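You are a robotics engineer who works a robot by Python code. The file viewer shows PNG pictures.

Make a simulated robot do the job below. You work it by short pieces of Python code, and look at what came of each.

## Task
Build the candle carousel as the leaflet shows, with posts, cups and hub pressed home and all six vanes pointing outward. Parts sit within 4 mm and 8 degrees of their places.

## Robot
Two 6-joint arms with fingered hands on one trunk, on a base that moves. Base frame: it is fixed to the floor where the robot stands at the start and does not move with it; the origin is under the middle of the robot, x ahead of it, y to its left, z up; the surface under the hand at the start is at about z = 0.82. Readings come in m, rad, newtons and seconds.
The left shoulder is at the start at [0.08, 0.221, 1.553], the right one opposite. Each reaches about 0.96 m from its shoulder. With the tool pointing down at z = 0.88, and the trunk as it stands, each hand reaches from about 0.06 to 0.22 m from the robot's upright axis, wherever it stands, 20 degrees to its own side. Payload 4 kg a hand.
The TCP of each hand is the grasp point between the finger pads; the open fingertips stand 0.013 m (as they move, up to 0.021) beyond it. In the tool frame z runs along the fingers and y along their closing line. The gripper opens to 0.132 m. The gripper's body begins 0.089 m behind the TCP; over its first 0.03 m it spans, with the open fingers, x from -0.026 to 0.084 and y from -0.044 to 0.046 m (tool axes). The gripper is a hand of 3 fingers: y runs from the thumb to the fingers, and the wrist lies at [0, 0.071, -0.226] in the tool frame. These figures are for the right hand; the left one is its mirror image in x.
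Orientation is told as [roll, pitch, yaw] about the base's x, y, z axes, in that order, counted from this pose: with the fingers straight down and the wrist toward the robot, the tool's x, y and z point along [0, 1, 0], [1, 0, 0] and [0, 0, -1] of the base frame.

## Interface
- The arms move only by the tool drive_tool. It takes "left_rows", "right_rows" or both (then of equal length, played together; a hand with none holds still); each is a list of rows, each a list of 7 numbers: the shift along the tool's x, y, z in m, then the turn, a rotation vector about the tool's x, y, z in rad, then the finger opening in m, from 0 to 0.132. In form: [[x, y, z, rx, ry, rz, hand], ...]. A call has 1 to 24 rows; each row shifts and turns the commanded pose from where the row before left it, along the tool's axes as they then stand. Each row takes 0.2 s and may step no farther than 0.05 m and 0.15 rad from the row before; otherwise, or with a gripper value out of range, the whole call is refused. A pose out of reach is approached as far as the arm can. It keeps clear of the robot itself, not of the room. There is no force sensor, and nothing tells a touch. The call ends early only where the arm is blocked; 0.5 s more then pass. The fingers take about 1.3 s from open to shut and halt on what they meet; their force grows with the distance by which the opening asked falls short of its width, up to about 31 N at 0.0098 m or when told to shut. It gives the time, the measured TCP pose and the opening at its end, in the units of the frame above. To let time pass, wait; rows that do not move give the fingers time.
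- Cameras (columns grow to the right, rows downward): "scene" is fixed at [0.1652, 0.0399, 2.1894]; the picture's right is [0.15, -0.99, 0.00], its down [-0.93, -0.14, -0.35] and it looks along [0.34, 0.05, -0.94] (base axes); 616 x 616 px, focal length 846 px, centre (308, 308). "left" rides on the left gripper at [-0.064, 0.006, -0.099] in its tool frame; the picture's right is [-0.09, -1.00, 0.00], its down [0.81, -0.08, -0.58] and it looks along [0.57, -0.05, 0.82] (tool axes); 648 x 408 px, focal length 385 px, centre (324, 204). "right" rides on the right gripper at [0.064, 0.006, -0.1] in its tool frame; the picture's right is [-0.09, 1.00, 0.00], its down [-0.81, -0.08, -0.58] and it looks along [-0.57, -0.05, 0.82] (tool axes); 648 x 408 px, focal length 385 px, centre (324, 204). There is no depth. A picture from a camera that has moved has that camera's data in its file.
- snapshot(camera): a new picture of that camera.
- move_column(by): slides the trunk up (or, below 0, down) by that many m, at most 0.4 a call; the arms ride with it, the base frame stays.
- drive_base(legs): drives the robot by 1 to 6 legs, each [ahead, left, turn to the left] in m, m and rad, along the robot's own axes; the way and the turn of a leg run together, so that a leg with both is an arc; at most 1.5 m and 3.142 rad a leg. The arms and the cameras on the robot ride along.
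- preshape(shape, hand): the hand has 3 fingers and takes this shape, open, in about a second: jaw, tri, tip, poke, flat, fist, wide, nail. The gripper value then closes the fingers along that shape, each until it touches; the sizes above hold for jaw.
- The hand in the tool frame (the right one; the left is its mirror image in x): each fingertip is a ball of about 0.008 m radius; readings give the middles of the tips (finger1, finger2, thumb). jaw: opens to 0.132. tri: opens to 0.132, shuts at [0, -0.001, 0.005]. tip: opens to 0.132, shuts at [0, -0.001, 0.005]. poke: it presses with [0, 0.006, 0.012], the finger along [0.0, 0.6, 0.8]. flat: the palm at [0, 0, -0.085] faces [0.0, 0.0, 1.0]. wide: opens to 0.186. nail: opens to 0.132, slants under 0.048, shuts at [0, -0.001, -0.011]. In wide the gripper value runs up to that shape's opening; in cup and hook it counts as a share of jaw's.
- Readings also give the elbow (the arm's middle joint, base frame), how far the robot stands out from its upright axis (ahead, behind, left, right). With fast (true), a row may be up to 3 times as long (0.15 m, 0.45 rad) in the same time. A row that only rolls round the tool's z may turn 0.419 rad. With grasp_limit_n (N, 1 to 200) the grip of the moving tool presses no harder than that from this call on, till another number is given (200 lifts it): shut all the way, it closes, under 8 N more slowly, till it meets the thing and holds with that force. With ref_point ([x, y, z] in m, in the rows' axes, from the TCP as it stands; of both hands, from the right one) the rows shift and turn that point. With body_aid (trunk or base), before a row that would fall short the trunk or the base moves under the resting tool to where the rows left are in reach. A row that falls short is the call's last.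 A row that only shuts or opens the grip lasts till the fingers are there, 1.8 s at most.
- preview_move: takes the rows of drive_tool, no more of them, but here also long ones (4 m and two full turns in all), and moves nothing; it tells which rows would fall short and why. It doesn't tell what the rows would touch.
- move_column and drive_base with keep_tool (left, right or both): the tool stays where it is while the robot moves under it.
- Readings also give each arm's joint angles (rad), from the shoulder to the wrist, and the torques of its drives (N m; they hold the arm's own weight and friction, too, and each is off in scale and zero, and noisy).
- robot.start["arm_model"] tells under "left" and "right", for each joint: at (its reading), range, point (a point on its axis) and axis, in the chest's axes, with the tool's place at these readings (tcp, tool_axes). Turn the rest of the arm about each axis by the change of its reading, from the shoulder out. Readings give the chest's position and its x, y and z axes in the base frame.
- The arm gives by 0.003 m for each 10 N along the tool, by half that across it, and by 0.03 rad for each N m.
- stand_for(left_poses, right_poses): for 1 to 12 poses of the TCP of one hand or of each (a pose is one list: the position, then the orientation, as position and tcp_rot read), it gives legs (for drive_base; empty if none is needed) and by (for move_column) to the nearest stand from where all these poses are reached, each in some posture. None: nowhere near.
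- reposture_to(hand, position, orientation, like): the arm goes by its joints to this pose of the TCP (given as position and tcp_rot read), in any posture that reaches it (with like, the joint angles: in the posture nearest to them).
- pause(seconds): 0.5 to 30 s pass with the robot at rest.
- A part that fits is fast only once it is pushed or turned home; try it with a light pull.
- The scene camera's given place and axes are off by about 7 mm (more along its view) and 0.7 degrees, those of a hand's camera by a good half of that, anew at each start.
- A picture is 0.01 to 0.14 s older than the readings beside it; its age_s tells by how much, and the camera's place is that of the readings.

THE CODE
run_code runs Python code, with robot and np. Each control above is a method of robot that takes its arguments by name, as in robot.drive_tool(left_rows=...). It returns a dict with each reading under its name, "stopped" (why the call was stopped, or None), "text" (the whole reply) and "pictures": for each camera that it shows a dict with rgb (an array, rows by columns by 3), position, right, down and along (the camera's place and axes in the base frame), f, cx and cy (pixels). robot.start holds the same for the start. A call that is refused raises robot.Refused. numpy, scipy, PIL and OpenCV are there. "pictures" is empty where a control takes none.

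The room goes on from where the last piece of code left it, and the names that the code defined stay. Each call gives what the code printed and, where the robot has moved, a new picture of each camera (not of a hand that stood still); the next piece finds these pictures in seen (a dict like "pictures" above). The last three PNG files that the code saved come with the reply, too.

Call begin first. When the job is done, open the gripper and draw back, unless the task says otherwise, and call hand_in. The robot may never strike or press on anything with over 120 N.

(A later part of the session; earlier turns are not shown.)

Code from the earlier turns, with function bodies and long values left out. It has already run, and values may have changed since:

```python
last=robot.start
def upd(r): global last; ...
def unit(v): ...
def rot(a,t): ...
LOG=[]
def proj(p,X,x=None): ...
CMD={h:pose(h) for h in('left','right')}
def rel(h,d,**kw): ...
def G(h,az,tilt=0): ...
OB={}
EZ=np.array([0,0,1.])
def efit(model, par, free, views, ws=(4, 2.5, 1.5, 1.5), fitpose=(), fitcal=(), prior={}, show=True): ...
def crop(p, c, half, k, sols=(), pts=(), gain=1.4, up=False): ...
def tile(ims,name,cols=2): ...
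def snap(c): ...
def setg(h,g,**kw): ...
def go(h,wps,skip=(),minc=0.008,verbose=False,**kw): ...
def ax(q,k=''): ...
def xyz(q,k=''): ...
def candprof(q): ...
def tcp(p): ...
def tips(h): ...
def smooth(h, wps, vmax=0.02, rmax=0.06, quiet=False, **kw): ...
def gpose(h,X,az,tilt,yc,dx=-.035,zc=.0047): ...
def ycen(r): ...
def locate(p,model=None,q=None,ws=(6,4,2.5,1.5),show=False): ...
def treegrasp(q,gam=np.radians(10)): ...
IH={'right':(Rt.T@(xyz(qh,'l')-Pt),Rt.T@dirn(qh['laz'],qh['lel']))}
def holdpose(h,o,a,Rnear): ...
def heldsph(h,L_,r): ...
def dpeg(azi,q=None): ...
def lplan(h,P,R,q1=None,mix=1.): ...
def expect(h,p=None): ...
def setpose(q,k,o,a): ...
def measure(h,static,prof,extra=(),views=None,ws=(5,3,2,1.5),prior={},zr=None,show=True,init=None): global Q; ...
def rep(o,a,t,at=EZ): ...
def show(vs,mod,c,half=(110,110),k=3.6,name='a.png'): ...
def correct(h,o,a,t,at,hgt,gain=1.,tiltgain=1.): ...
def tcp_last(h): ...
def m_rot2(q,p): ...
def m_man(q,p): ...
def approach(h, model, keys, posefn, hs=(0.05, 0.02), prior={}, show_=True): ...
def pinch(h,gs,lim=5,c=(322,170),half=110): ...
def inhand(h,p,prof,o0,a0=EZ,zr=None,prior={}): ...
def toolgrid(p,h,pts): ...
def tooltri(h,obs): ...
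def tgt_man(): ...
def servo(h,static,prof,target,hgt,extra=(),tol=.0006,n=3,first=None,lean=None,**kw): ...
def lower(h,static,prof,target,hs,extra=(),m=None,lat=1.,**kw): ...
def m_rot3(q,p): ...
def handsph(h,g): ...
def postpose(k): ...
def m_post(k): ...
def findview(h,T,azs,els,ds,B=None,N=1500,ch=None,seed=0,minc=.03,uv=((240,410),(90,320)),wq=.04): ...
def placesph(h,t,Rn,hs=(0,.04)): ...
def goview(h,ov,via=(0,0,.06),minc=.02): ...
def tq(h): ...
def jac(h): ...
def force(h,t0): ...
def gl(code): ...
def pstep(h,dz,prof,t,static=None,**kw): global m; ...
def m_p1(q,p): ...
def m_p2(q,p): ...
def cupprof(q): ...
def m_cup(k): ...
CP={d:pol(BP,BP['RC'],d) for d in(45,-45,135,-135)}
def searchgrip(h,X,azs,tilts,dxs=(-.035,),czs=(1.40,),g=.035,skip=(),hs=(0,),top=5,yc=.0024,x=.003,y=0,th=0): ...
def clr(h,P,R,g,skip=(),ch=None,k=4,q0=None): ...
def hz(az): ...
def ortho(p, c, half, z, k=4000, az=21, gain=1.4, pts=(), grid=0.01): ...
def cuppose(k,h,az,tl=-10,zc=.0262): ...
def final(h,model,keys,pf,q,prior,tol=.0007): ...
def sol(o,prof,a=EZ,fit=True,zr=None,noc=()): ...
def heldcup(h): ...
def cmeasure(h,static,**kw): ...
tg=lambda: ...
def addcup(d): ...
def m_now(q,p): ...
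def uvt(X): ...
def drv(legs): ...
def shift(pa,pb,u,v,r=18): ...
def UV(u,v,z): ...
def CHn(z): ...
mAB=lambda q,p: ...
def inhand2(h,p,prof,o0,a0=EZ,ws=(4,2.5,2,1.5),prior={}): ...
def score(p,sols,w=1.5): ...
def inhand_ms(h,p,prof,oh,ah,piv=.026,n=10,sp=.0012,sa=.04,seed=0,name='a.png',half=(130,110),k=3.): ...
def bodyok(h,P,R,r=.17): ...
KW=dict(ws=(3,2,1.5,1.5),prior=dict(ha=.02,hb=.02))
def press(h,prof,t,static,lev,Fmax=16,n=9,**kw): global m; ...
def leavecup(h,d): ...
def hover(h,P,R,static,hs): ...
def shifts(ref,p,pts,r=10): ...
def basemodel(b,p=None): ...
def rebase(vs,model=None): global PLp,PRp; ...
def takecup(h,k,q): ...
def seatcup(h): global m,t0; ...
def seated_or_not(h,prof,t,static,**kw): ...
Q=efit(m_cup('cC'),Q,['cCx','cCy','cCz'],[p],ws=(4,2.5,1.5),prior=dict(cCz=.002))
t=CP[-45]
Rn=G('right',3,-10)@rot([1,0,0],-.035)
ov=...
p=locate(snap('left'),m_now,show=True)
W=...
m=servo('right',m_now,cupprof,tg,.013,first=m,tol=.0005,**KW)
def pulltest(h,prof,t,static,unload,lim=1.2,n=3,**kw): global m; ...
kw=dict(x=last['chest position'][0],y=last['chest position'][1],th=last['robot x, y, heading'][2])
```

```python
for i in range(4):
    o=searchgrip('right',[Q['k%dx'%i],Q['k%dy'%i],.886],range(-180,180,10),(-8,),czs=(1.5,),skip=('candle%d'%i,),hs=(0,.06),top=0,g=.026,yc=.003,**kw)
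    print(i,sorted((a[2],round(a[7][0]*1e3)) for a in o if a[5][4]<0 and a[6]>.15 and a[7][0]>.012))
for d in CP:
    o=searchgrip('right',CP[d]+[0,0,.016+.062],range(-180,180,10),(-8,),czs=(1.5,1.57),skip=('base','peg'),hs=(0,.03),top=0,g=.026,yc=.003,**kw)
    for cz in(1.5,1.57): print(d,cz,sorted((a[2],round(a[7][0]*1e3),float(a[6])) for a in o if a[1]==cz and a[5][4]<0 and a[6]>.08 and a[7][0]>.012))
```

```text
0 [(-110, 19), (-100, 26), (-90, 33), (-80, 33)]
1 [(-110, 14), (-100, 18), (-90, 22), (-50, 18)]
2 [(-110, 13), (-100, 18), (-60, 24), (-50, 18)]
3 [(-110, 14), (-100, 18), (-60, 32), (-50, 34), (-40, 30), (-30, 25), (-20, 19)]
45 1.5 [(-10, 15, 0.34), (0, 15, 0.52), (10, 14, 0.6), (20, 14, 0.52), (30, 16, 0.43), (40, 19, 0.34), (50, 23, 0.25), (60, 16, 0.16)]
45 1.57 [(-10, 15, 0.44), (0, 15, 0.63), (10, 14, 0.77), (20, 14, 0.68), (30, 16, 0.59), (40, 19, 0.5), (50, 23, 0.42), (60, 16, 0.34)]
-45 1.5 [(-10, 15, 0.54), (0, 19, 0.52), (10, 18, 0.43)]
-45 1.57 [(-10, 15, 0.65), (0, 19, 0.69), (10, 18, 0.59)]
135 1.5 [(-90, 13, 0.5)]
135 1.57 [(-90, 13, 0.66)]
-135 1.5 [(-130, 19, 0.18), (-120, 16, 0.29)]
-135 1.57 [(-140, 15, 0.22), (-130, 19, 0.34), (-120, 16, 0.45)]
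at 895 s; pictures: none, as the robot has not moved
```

```python
def m_cand(i): return lambda q,p:[sol([q['k%dx'%i],q['k%dy'%i],q['kz']],candprof(q),zr=(.021,.1))]
def candpose(i,az,tl=-8,zc=.061): return lambda q:gpose('right',[q['k%dx'%i],q['k%dy'%i],q['kz']+zc],az,tl,.0034)
pf=candpose(3,-45);Pg,Rg=pf(Q)
go('right',[(CMD['right'][0]+[.01,-.02,.05],CMD['right'][1]),(Pg+[0,0,.10],Rg)],minc=.012,verbose=True,step=.025)
setg('right',.028)
KK=['k3x','k3y','kz']
Pg,Rg,q,p=approach('right',m_cand(3),KK,pf,hs=(.07,.045),prior=dict(k3x=.004,k3y=.004,kz=.002))
tile([crop(p,(324,140),(200,140),3.,m_cand(3)(q,p))],'a.png',1)
```

```text
wp [0.5995 0.0637 0.9869] q [-0.2   0.24  1.8   0.62 -1.73  2.32] margin 0.28 min 0.28 jump 0.01 clear (0.038, 'postR')
wp [ 0.7174 -0.1588  0.9895] q [ 0.34  0.24  1.81  0.53 -1.6   2.56] margin 0.41 min 0.28 jump 0.05 clear (0.058, 'candle0')
right t 898.6 P [ 0.7182 -0.1606  0.991 ] err mm [ 0.8 -1.8  1.5] mrad [ 6. -1.  3.] open 0.0324 q [ 0.35  0.23  1.82  0.54 -1.61  2.56] cz 1.4497
n [71] med [0.6]
k3x=711.65(0.52) k3y=-159.88(0.53) kz=823.02(1.25)
off [ 0.453   1.1806 -0.539 ]
n [88] med [0.51]
k3x=709.76(0.50) k3y=-158.03(0.50) kz=820.77(0.97)
off [-1.2857  1.4776 -1.0511]
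at 902 s; pictures: scene, right, a.png
```

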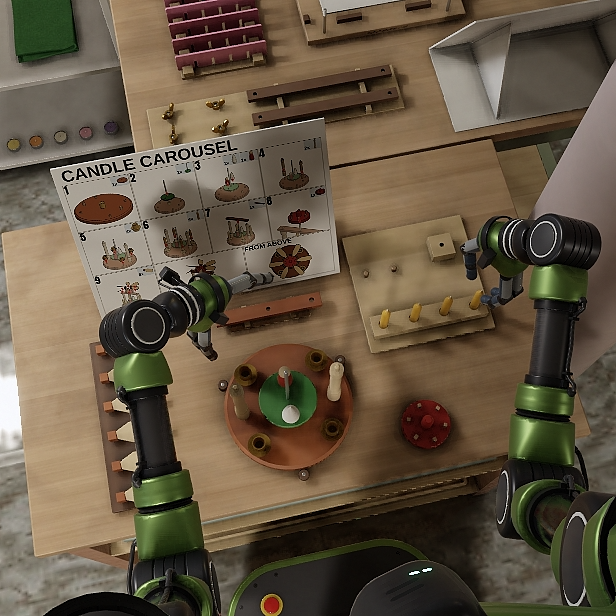

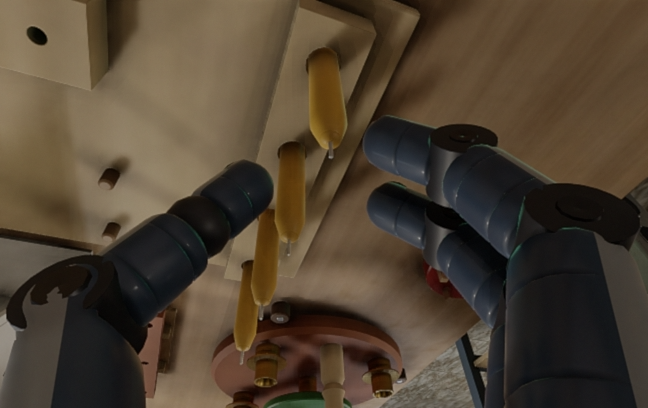

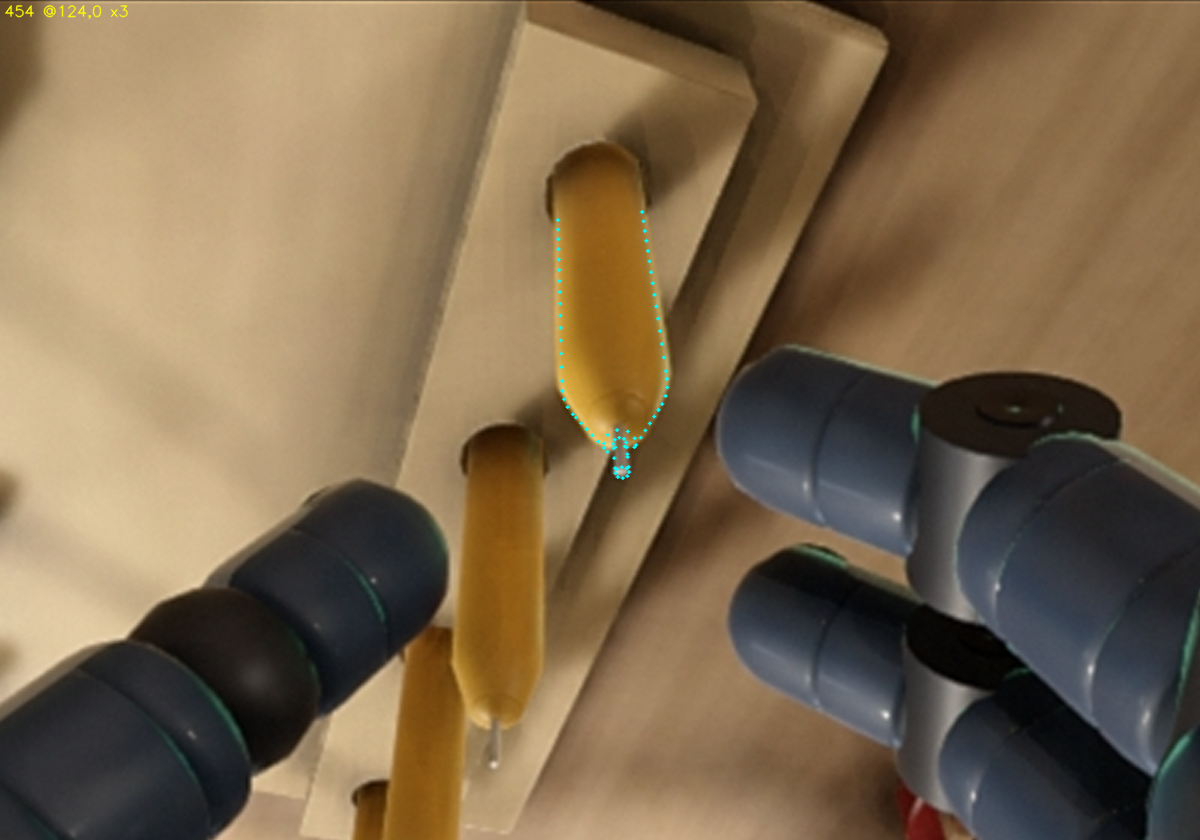

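```python
kv=[LOG[453],LOG[454]]
P0_,R0_=CMD['right']
go('right',[(P0_+[0,0,.03],R0_)],minc=.005,quiet=True)
for X,az,tl in((UV(.60,-.37,.975),-10,-12),(UV(.625,-.35,.98),-55,10)):
    go('right',[(X,G('right',az,tl))],minc=.02,quiet=True,step=.02);kv.append(snap('right'))
kv.append(snap('left'))
def m_rack(q,p): return [s for i in range(4) if 'candle%d'%i in OB for s in m_cand(i)(q,p)]
q=dict(Q)
q=efit(m_rack,q,[k+c for k in('k0','k1','k2','k3') for c in'xy']+['cr','c1','c2','ct','c3'],kv,fitpose=kv,ws=(7,5,3,2,1.5),prior=dict(cr=.001,c1=.004,c2=.004,ct=.001,c3=.004))
tile([crop(p,(324,204),(324,204),1.25,m_rack(q,p)) for p in kv[1:]],'a.png',2)
```

```text
n [302, 339, 273, 174, 105] med [0.4, 0.52, 0.47, 0.45, 0.44]
k0x=654.92(0.49) k0y=-12.12(0.71) k1x=674.65(0.46) k1y=-62.35(0.58) k2x=693.38(0.42) k2y=-111.74(0.46) k3x=712.37(0.39) k3y=-161.30(0.40) cr=6.62(0.03) c1=75.29(0.60) c2=86.08(0.56) ct=2.45(0.06) c3=93.31(0.54)
at 906 s; pictures: scene, right, a.png
```

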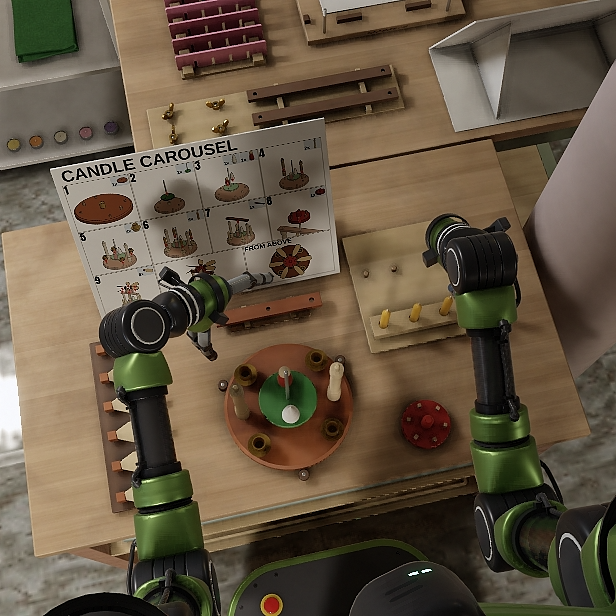

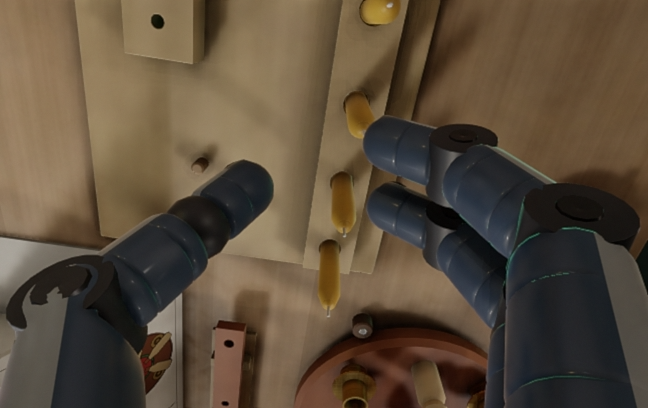

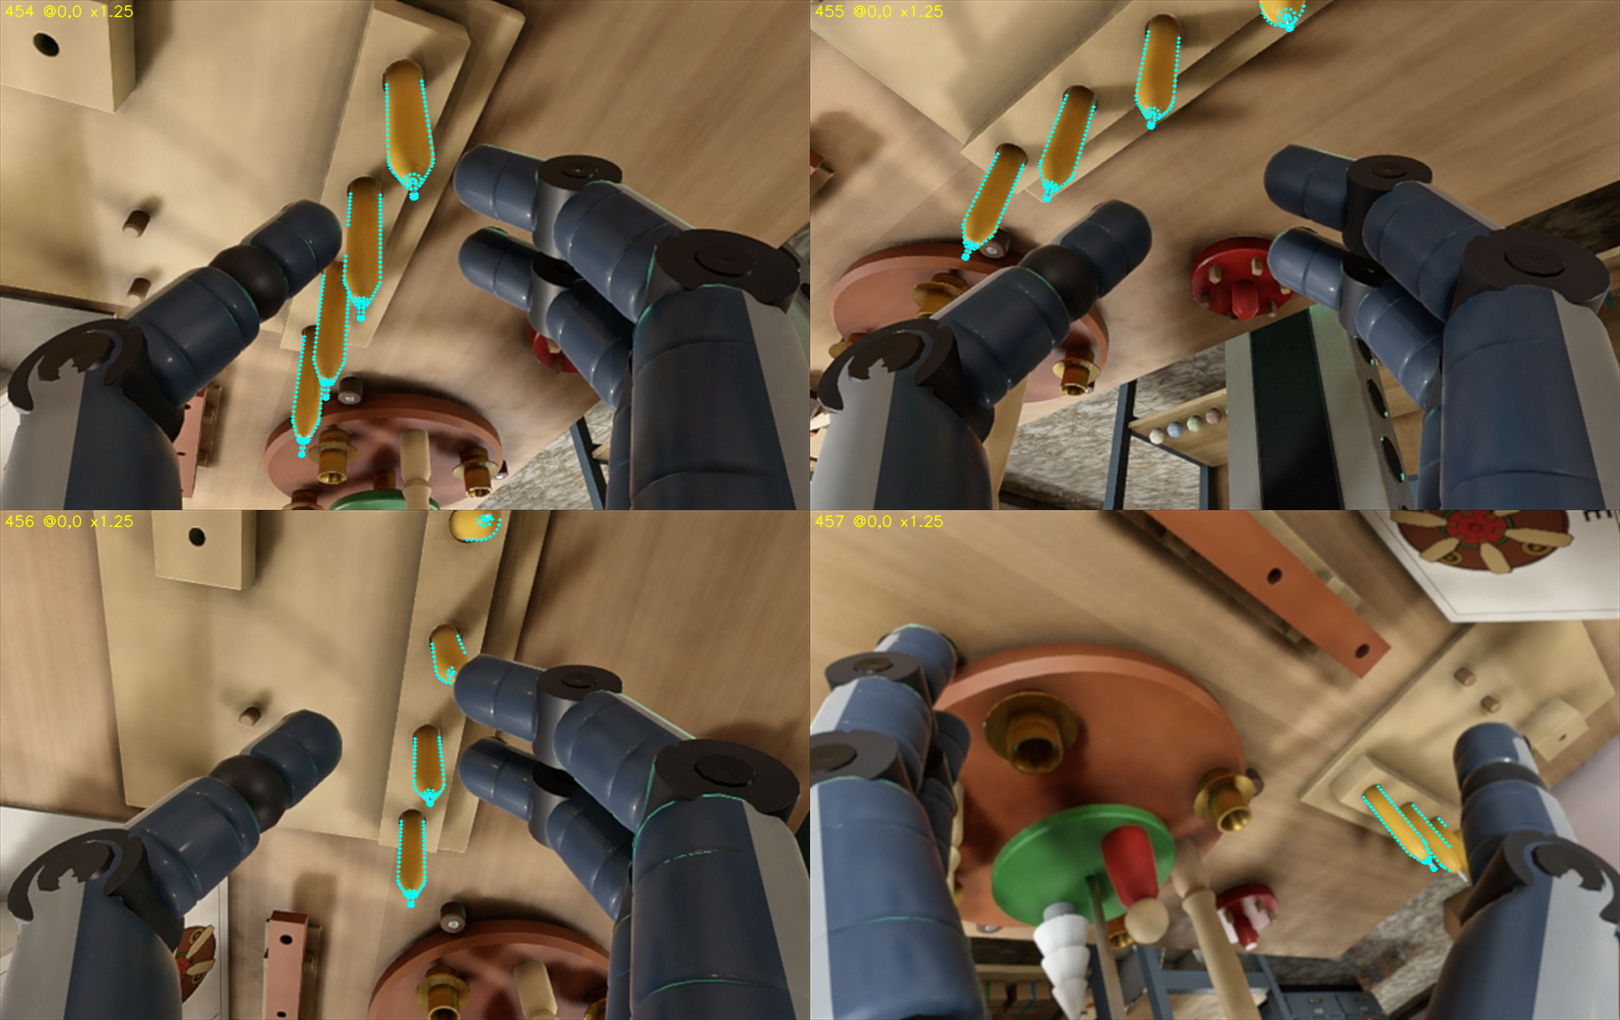

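```python
Q=q
for i in range(4): OB['candle%d'%i]=(Q['k%dx'%i],Q['k%dy'%i],.007,.82,.918)
def candpose(i,az,tl=-8,zc=.063): return lambda q:gpose('right',[q['k%dx'%i],q['k%dy'%i],q['kz']+zc],az,tl,.0034)
def gocand(i,az,tl=-8):
    pf=candpose(i,az,tl);Pg,Rg=pf(Q);KK=['k%dx'%i,'k%dy'%i];pr={k:.003 for k in KK}
    go('right',lplan('right',Pg+[0,0,.085],Rg),minc=.02,step=.025,rstep=.1,quiet=True);setg('right',.026)
    Pg,Rg,q,p=approach('right',m_cand(i),KK,pf,hs=(.055,.03,.012),prior=pr)
    smooth('right',[(Pg,Rg)],vmax=.006,quiet=True)
    p=snap('right');q=efit(m_cand(i),q,KK,[p],ws=(5,3,2,1.5),prior=pr);print('to go',(pf(q)[0]-tcp(p)[0])*1e3)
    tile([crop(p,(324,140),(200,140),2.5,m_cand(i)(q,p))],'a.png',1);return q,p
q,p=gocand(3,-45)
```

```text
n [82] med [0.57]
k3x=713.01(0.08) k3y=-162.08(0.08)
off [-1.1588  0.3453  0.9584]
n [100] med [0.72]
k3x=711.88(0.08) k3y=-160.57(0.09)
off [-0.5178  0.4968  0.3758]
n [114] med [0.59]
k3x=712.53(0.09) k3y=-161.18(0.08)
off [-1.492   0.6175 -0.6402]
n [123] med [0.53]
k3x=712.67(0.08) k3y=-160.51(0.09)
to go [ 0.1149 -0.7139 -0.1537]
at 913 s; pictures: scene, right, a.png
```

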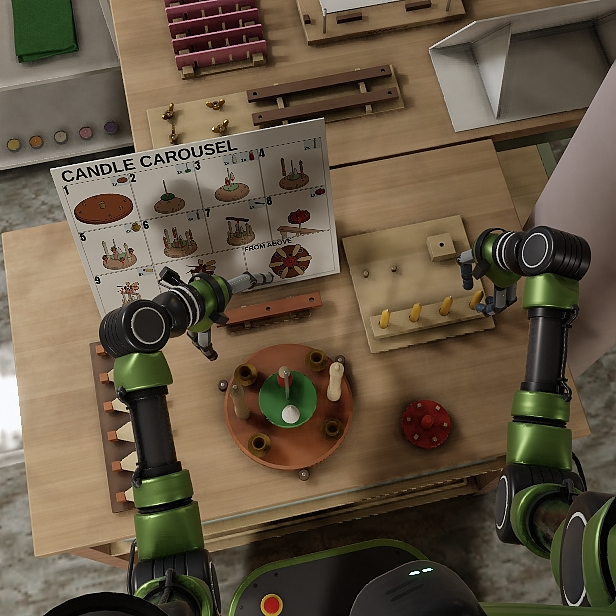

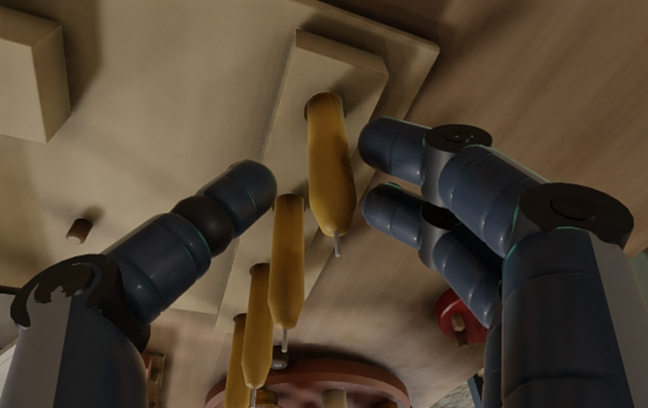

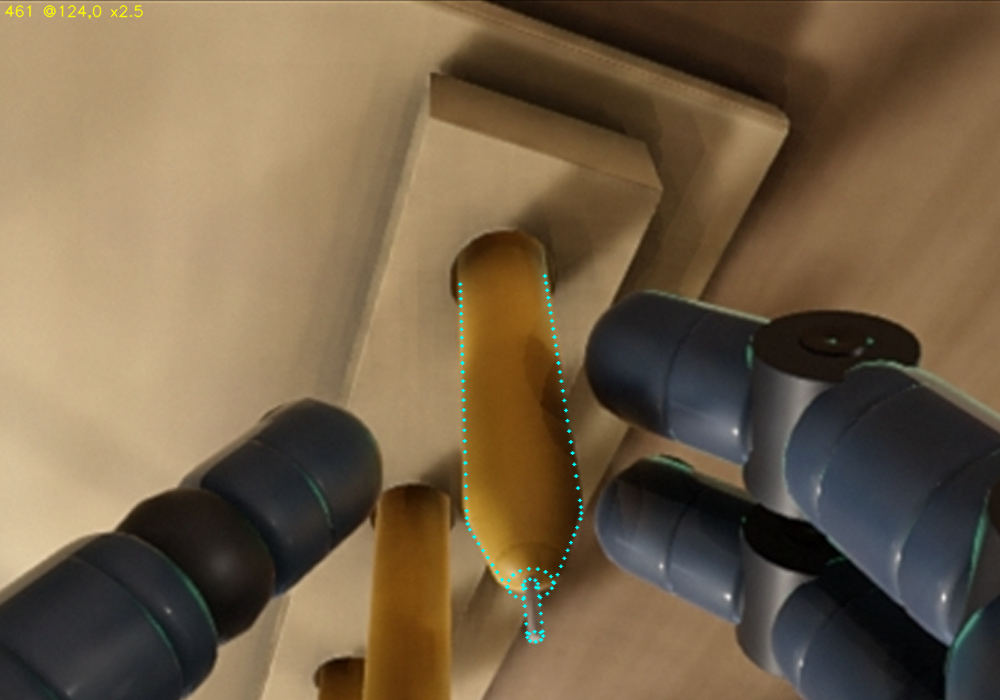

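```python
Q['cr']=q['cr']=.0069
p0=p
p1=pinch('right',(.017,.0115,.008,.0045),lim=4)
p2=pinch('right',(.001,),lim=4)
tile([crop(p,(324,160),(130,130),3.,m_cand(3)(q,p)) for p in(p1,p2)],'a.png',2)
```

```text
right open 0.0163 tips [[12.6, 17.0, 5.9], [-11.8, 15.0, 5.5], [0.3, -17.1, 4.0]]
right open 0.01 tips [[11.6, 13.0, 4.7], [-12.0, 12.5, 5.3], [-0.4, -14.7, 3.9]]
right open 0.008 tips [[12.1, 11.9, 3.8], [-11.8, 12.6, 5.7], [0.8, -13.1, 4.2]]
right open 0.0047 tips [[11.8, 10.5, 4.8], [-11.9, 9.5, 5.2], [-0.4, -12.0, 3.6]]
right open 0.0042 tips [[11.8, 10.5, 4.8], [-11.9, 9.5, 5.2], [0.4, -11.5, 4.2]]
at 921 s; pictures: scene, right, a.png
```

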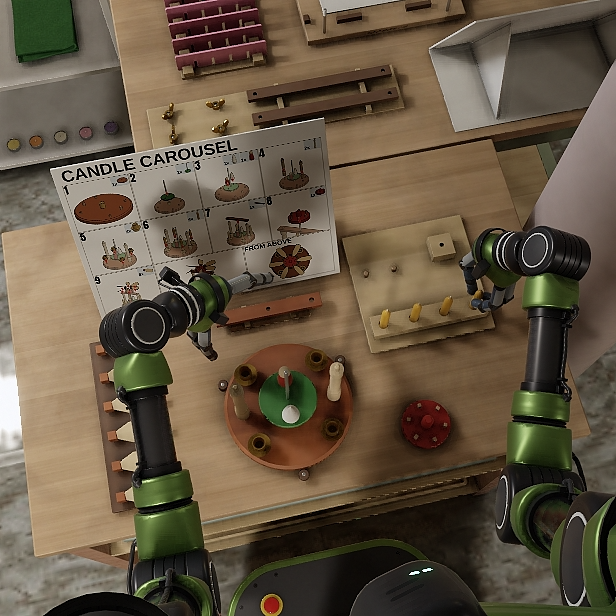

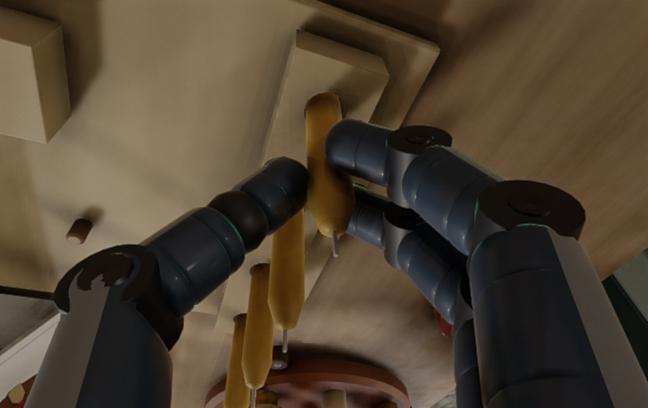

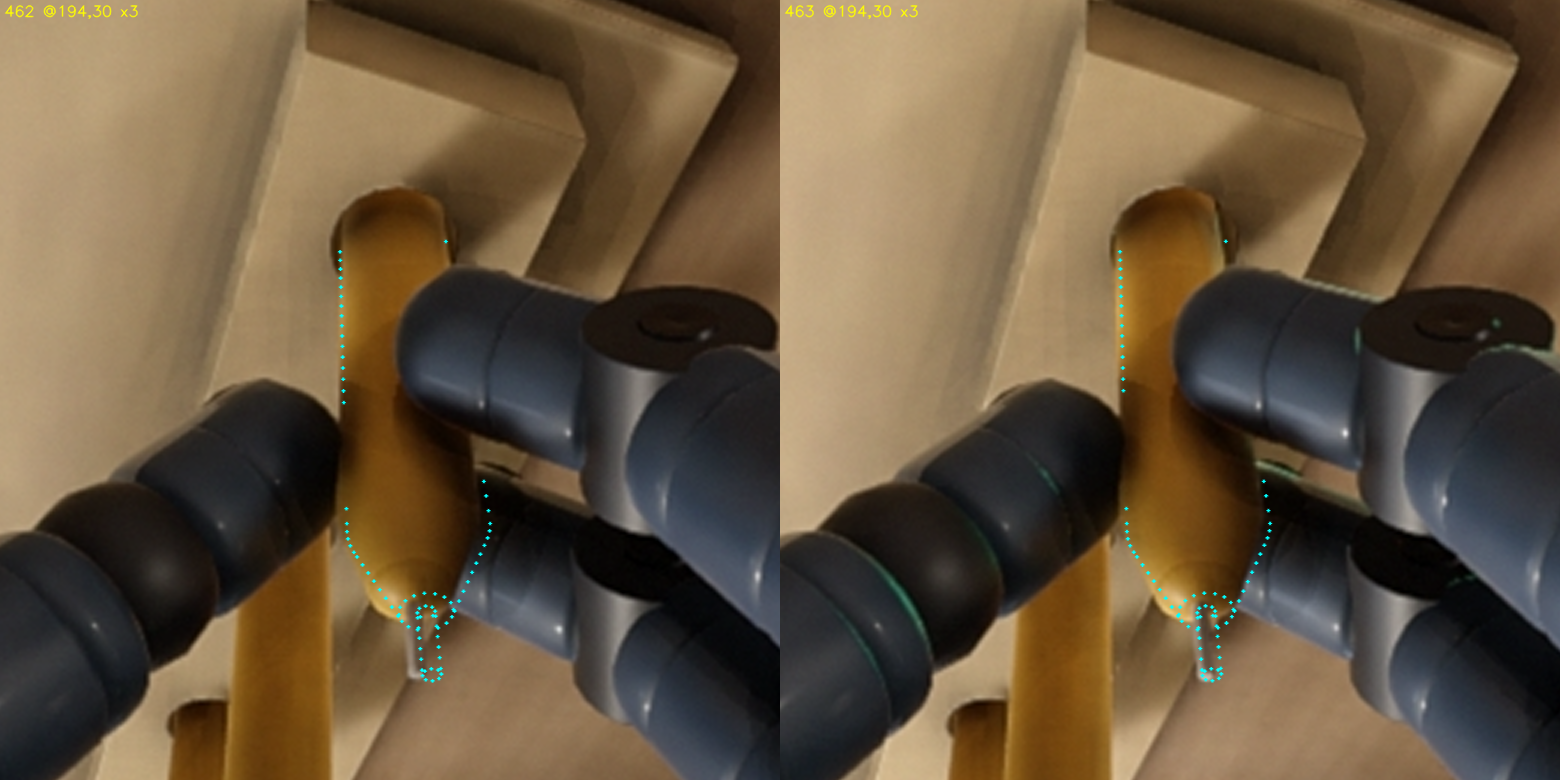

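```python
Pt,Rt=tcp(p2);IH['right']=(Rt.T@(np.array([q['k3x'],q['k3y'],q['kz']])-Pt),Rt.T@EZ);IH0=IH['right'];print(IH0)
smooth('right',[(CMD['right'][0]+[0,0,.010],CMD['right'][1])],vmax=.003,quiet=True);p3=snap('right');tips('right')
smooth('right',[(CMD['right'][0]+[0,0,.025],CMD['right'][1])],vmax=.004,quiet=True);p4=snap('right');tips('right')
ims=[crop(p,(324,150),(130,140),2.,[sol(expect('right',p)[0],candprof(Q),expect('right',p)[1])]) for p in(p2,p3,p4)]
tile(ims,'a.png',3)
```

```text
(array([0.0091, 0.0014, 0.0671]), array([-0.1355,  0.0376, -0.9901]))
right open 0.0042 tips [[11.8, 10.5, 4.8], [-12.1, 10.2, 6.5], [0.4, -11.5, 4.2]]
right open 0.0042 tips [[11.8, 10.5, 4.8], [-11.2, 9.9, 5.5], [0.4, -11.5, 4.2]]
at 924 s; pictures: scene, right, a.png
```

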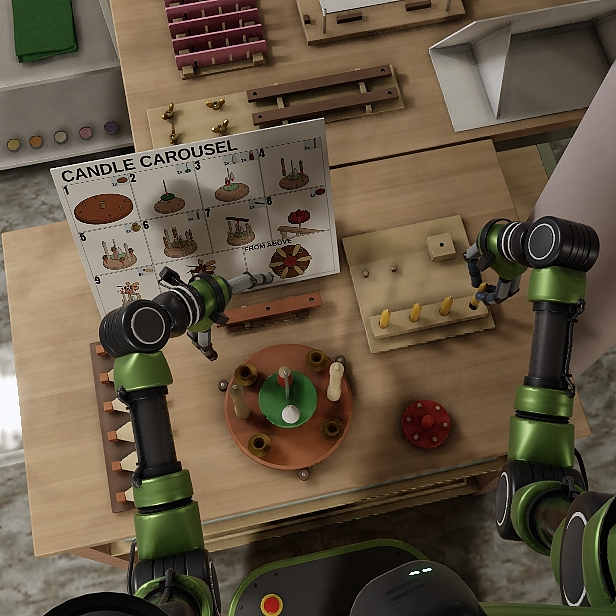

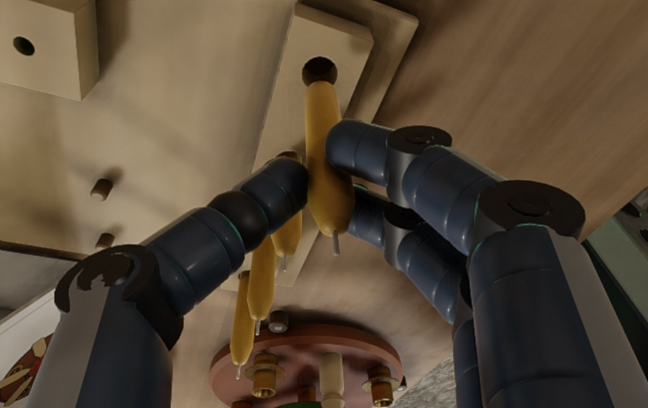

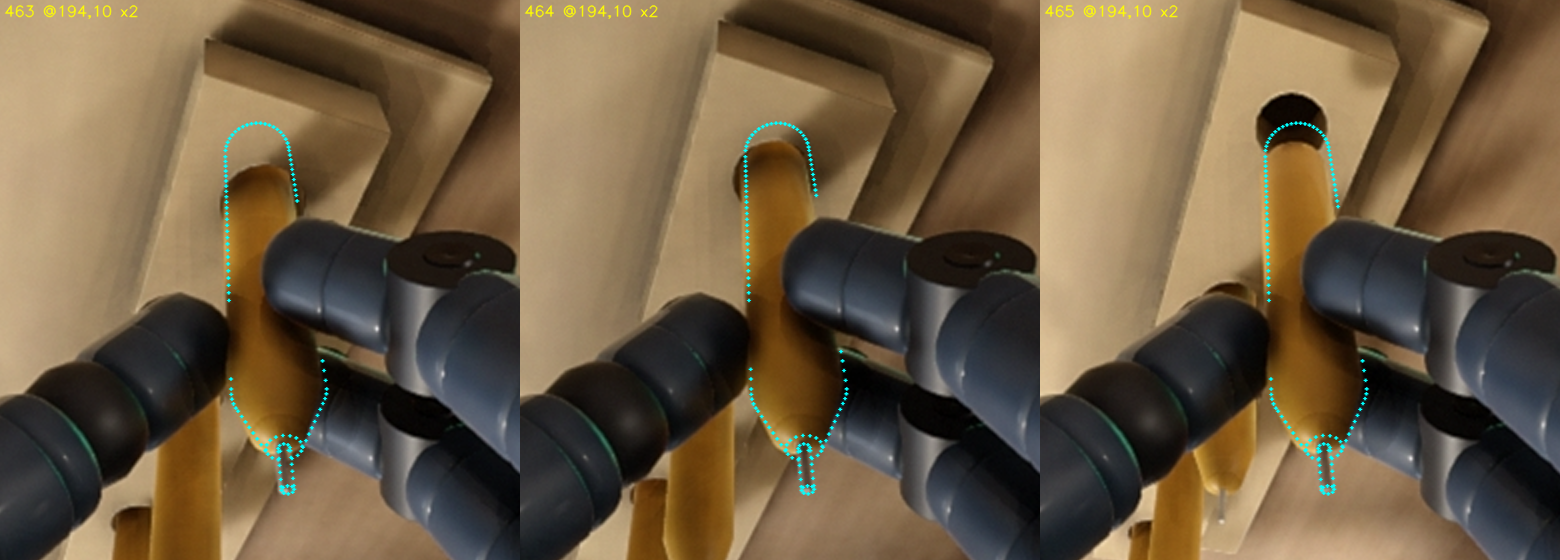

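```python
OB.pop('candle3');heldsph('right',.093,.007)
d_=-45;t=CP[d_]+[0,0,Q['uH']]
Rn=G('right',3,-8)@rot([1,0,0],-.035)
P,R=CMD['right']
W=[(P+[0,0,.06],R),holdpose('right',UV(.54,-.33,.925),EZ,G('right',-20,-8)),holdpose('right',UV(.565,-.20,.915),EZ,Rn),holdpose('right',t+[0,0,.03],EZ,Rn)]
go('right',W,verbose=True,minc=.012,step=.015,rstep=.06)
vs=[snap('right'),snap('left')]
for p in vs: locate(p,m_now)
q=dict(Q);setpose(q,'h',*expect('right',vs[0]));q['c0']=.007
def candprof2(q): return [(q['c0'],0),(q['c0'],q['cr'])]+candprof(q)[2:]
mod=lambda q,p:m_now(q,p)+[sol(xyz(q,'h'),candprof2(q),ax(q,'h'))]
q=efit(mod,q,['hx','hy','hz','ha','hb','c0','cr','c1','c2','ct'],vs,fitpose=vs,ws=(5,3,2,1.5),prior=dict(hx=.003,hy=.003,hz=.002,ha=.04,hb=.04,c0=.005,cr=.0003,c1=.002,c2=.002,ct=.0005))
tile([crop(p,t+[0,0,.06],(110,130),3.4,mod(q,p),up=True) for p in vs],'a.png',2)
```

```text
wp [ 0.714  -0.1585  0.9859] q [ 0.34  0.23  1.81  0.53 -1.59  2.56] margin 0.42 min 0.42 jump 0.01 clear (0.029, 'candle2')
wp [ 0.6239 -0.1109  0.9926] q [ 0.22  0.09  2.    0.65 -1.79  2.36] margin 0.22 min 0.22 jump 0.02 clear (0.023, 'candle2')
wp [0.5991 0.0197 0.9826] q [-0.1   0.19  1.84  0.67 -1.79  2.27] margin 0.22 min 0.22 jump 0.03 clear (0.037, 'candle0')
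wp [0.5705 0.0934 0.9732] q [-0.28  0.22  1.77  0.61 -1.66  2.37] margin 0.34 min 0.22 jump 0.03 clear (0.022, 'postR')
right t 930.8 P [0.5718 0.0944 0.9761] err mm [1.3 1.  2.9] mrad [-3. -0. -0.] open 0.0042 q [-0.28  0.21  1.8   0.6  -1.68  2.39] cz 1.4491
n [899, 991] med [0.29, 0.48]
hx=567.82(0.13) hy=90.71(0.07) hz=906.96(0.38) ha=23.01(4.81) hb=-13.05(1.07) c0=5.48(0.48) cr=7.00(0.05) c1=73.59(0.41) c2=87.36(0.20) ct=2.73(0.08)
at 931 s; pictures: scene, right, a.png
```

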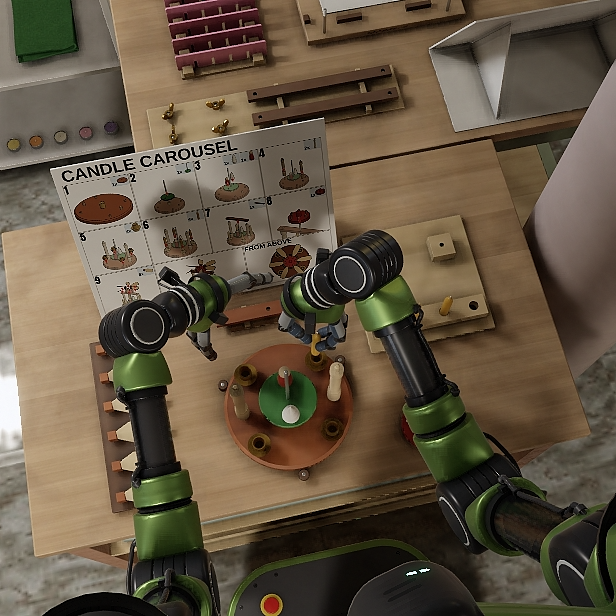

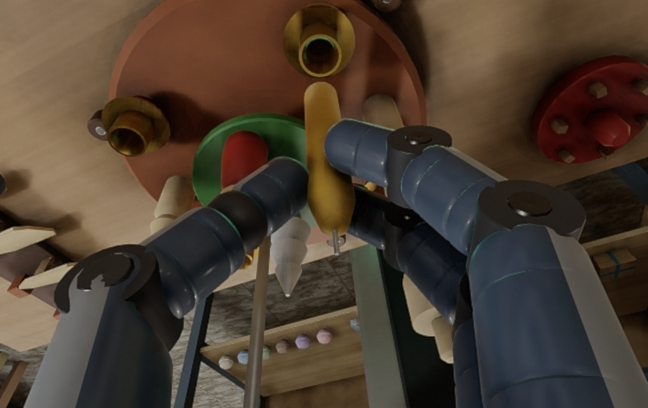

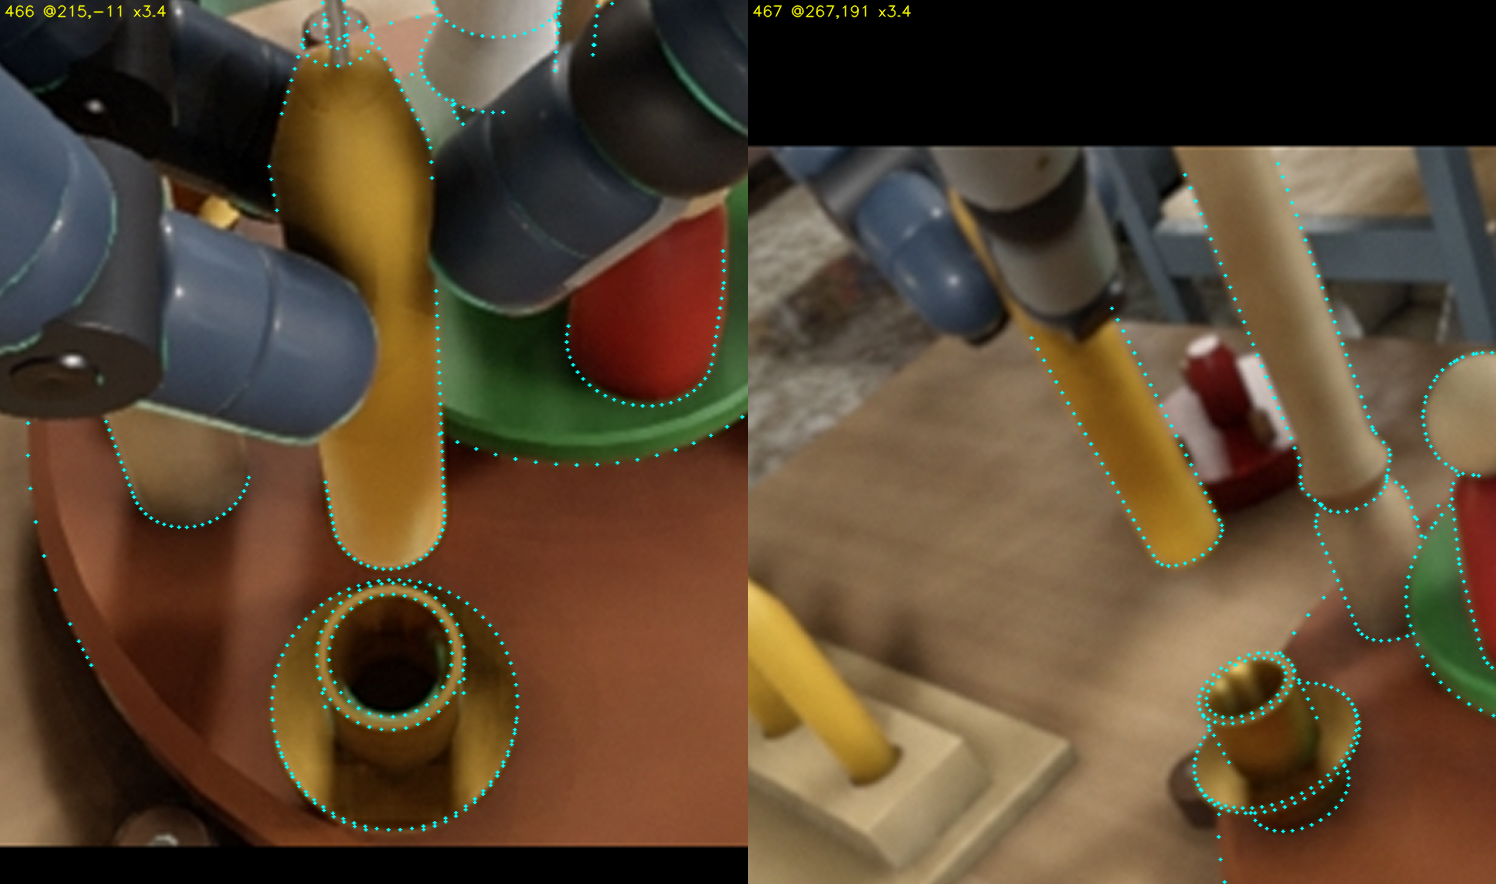

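```python
c0=q['c0'];o_=xyz(q,'h')+ax(q,'h')*c0;a_=ax(q,'h')
Q.update(cr=.007,c1=.0742-c0,c2=.0866-c0,c3=Q['c3']-c0,ct=.0027,kz=Q['kz']+c0)
def m_cand(i): return lambda q,p:[sol([q['k%dx'%i],q['k%dy'%i],q['kz']],candprof(q),zr=(.015,.1))]
def candpose(i,az,tl=-8,zc=.0575): return lambda q:gpose('right',[q['k%dx'%i],q['k%dy'%i],q['kz']+zc],az,tl,.0015)
Pt,Rt=tcp(vs[0]);IH['right']=(Rt.T@(o_-Pt),Rt.T@a_);print(IH['right']);heldsph('right',.088,.007)
KK_=dict(ws=(4,2.5,1.5,1.5),prior=dict(ha=.02,hb=.02))
m=servo('right',m_now,candprof,tg,.004,tol=.0006,**KK_)
t0=tq('right')
m=lower('right',m_now,candprof,tg,(-.001,-.006,-.011,-.014),m=m,**KK_);print(force('right',t0))
show(m[2],m[3],t+[0,0,.02],half=(100,100),k=3.8)
```

```text
(array([0.0063, 0.0003, 0.0622]), array([-0.1114,  0.0509, -0.9925]))
height 36.9 lateral [-2.67  1.22  0.  ] tilt mrad [ 21. -13.]
height 2.8 lateral [1.22 0.09 0.  ] tilt mrad [-2. -1.]
height 3.5 lateral [-0.08  0.01  0.  ] tilt mrad [ 1. -2.]
height 0.0 lateral [0.7  0.15 0.  ] tilt mrad [ 5. -1.]
   in hand [ 6.4074  0.3194 61.4354] [-0.1063  0.0517 -0.993 ] rotor [ -0.2  -4.8 197.7]
height -4.7 lateral [0.33 0.69 0.  ] tilt mrad [14.  6.]
   in hand [ 6.1636  0.6825 61.0101] [-0.0956  0.0459 -0.9944] rotor [ -0.2  -4.8 197.7]
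height -13.3 lateral [ 0.57 -0.09  0.  ] tilt mrad [-10.  -1.]
   in hand [ 6.8538  0.2906 62.1389] [-0.1218  0.0517 -0.9912] rotor [ -0.2  -4.8 197.7]
height -14.3 lateral [ 0.69 -0.13  0.  ] tilt mrad [-17.  -2.]
   in hand [ 7.0974  0.2213 62.4402] [-0.1283  0.0525 -0.9903] rotor [ -0.2  -4.8 197.7]
[-0.1078 -0.3622 -1.2558]
at 938 s; pictures: scene, right, a.png
```

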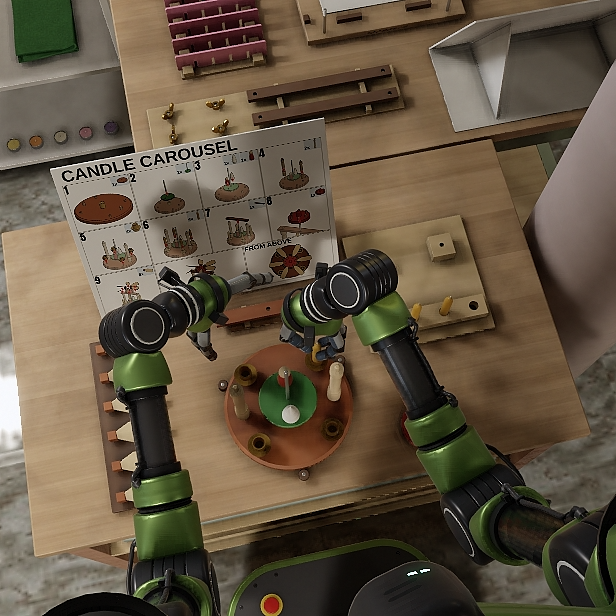

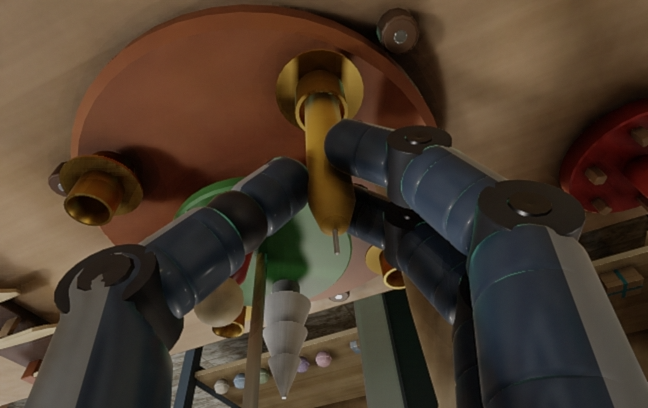

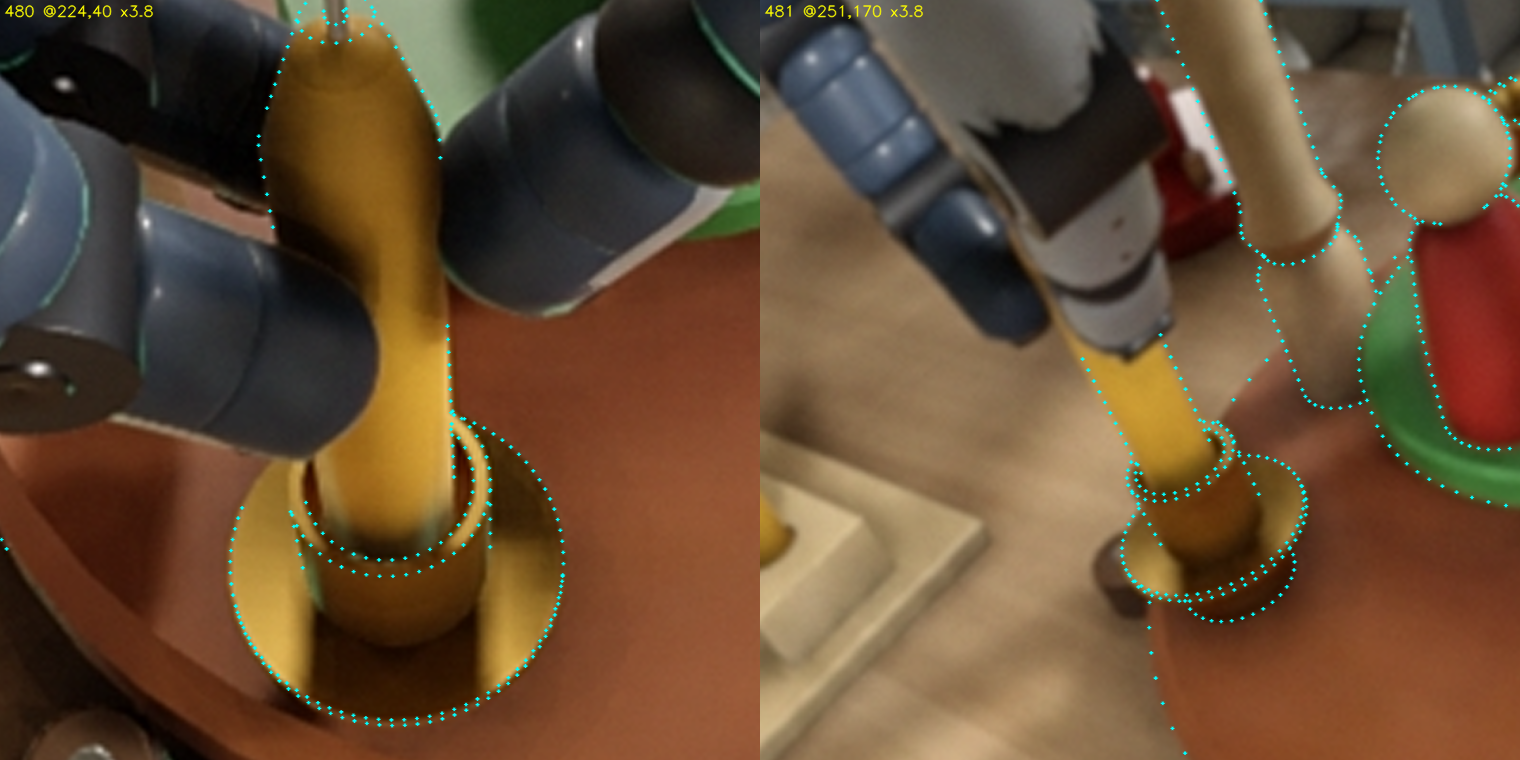

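```python
def tipshift(ref,p,h='right'):
    o,a=expect(h,ref);uv=np.round(proj(ref,o+a*(Q['c2']+.001))).astype(int);s=shift(ref,p,*uv,16);return None if s is None else s[1]
def sink(h,n=6,dz=.002):
    ref=snap(h);t0=tq(h)
    for i in range(n):
        rel(h,[0,0,-dz],step=.002,quiet=True);p=locate(snap(h),m_now);s=tipshift(ref,p);F=force(h,t0);o,a=expect(h,p)
        print('tcp z %.1f foot if no slip %.1f'%(tcp(p)[0][2]*1e3,(o[2]-t[2])*1e3),'tip shift px',s,'F',np.round(F,1))
        if s is None or np.linalg.norm(s)>2.5 or F[2]<-6: break
    return ref,p
IH['right']=(np.array([.0063,.0003,.0622]),unit([-.1114,.051,-.9925]))
ref,p=sink('right')
tile([crop(v,(324,160),(130,130),3.) for v in(ref,p)],'a.png',2)
```

```text
tcp z 922.3 foot if no slip -15.6 tip shift px [ 0.  -0.2] F [-0.9  0.6 -0.7]
tcp z 920.6 foot if no slip -17.4 tip shift px [-0.09 -0.56] F [ 0.  -0.5  0.3]
tcp z 918.9 foot if no slip -19.1 tip shift px [0.4  1.35] F [-0.2 -0.8 -2.6]
tcp z 917.9 foot if no slip -20.1 tip shift px [1.13 3.41] F [-0.6 -1.1 -4.8]
at 941 s; pictures: scene, right, a.png
```

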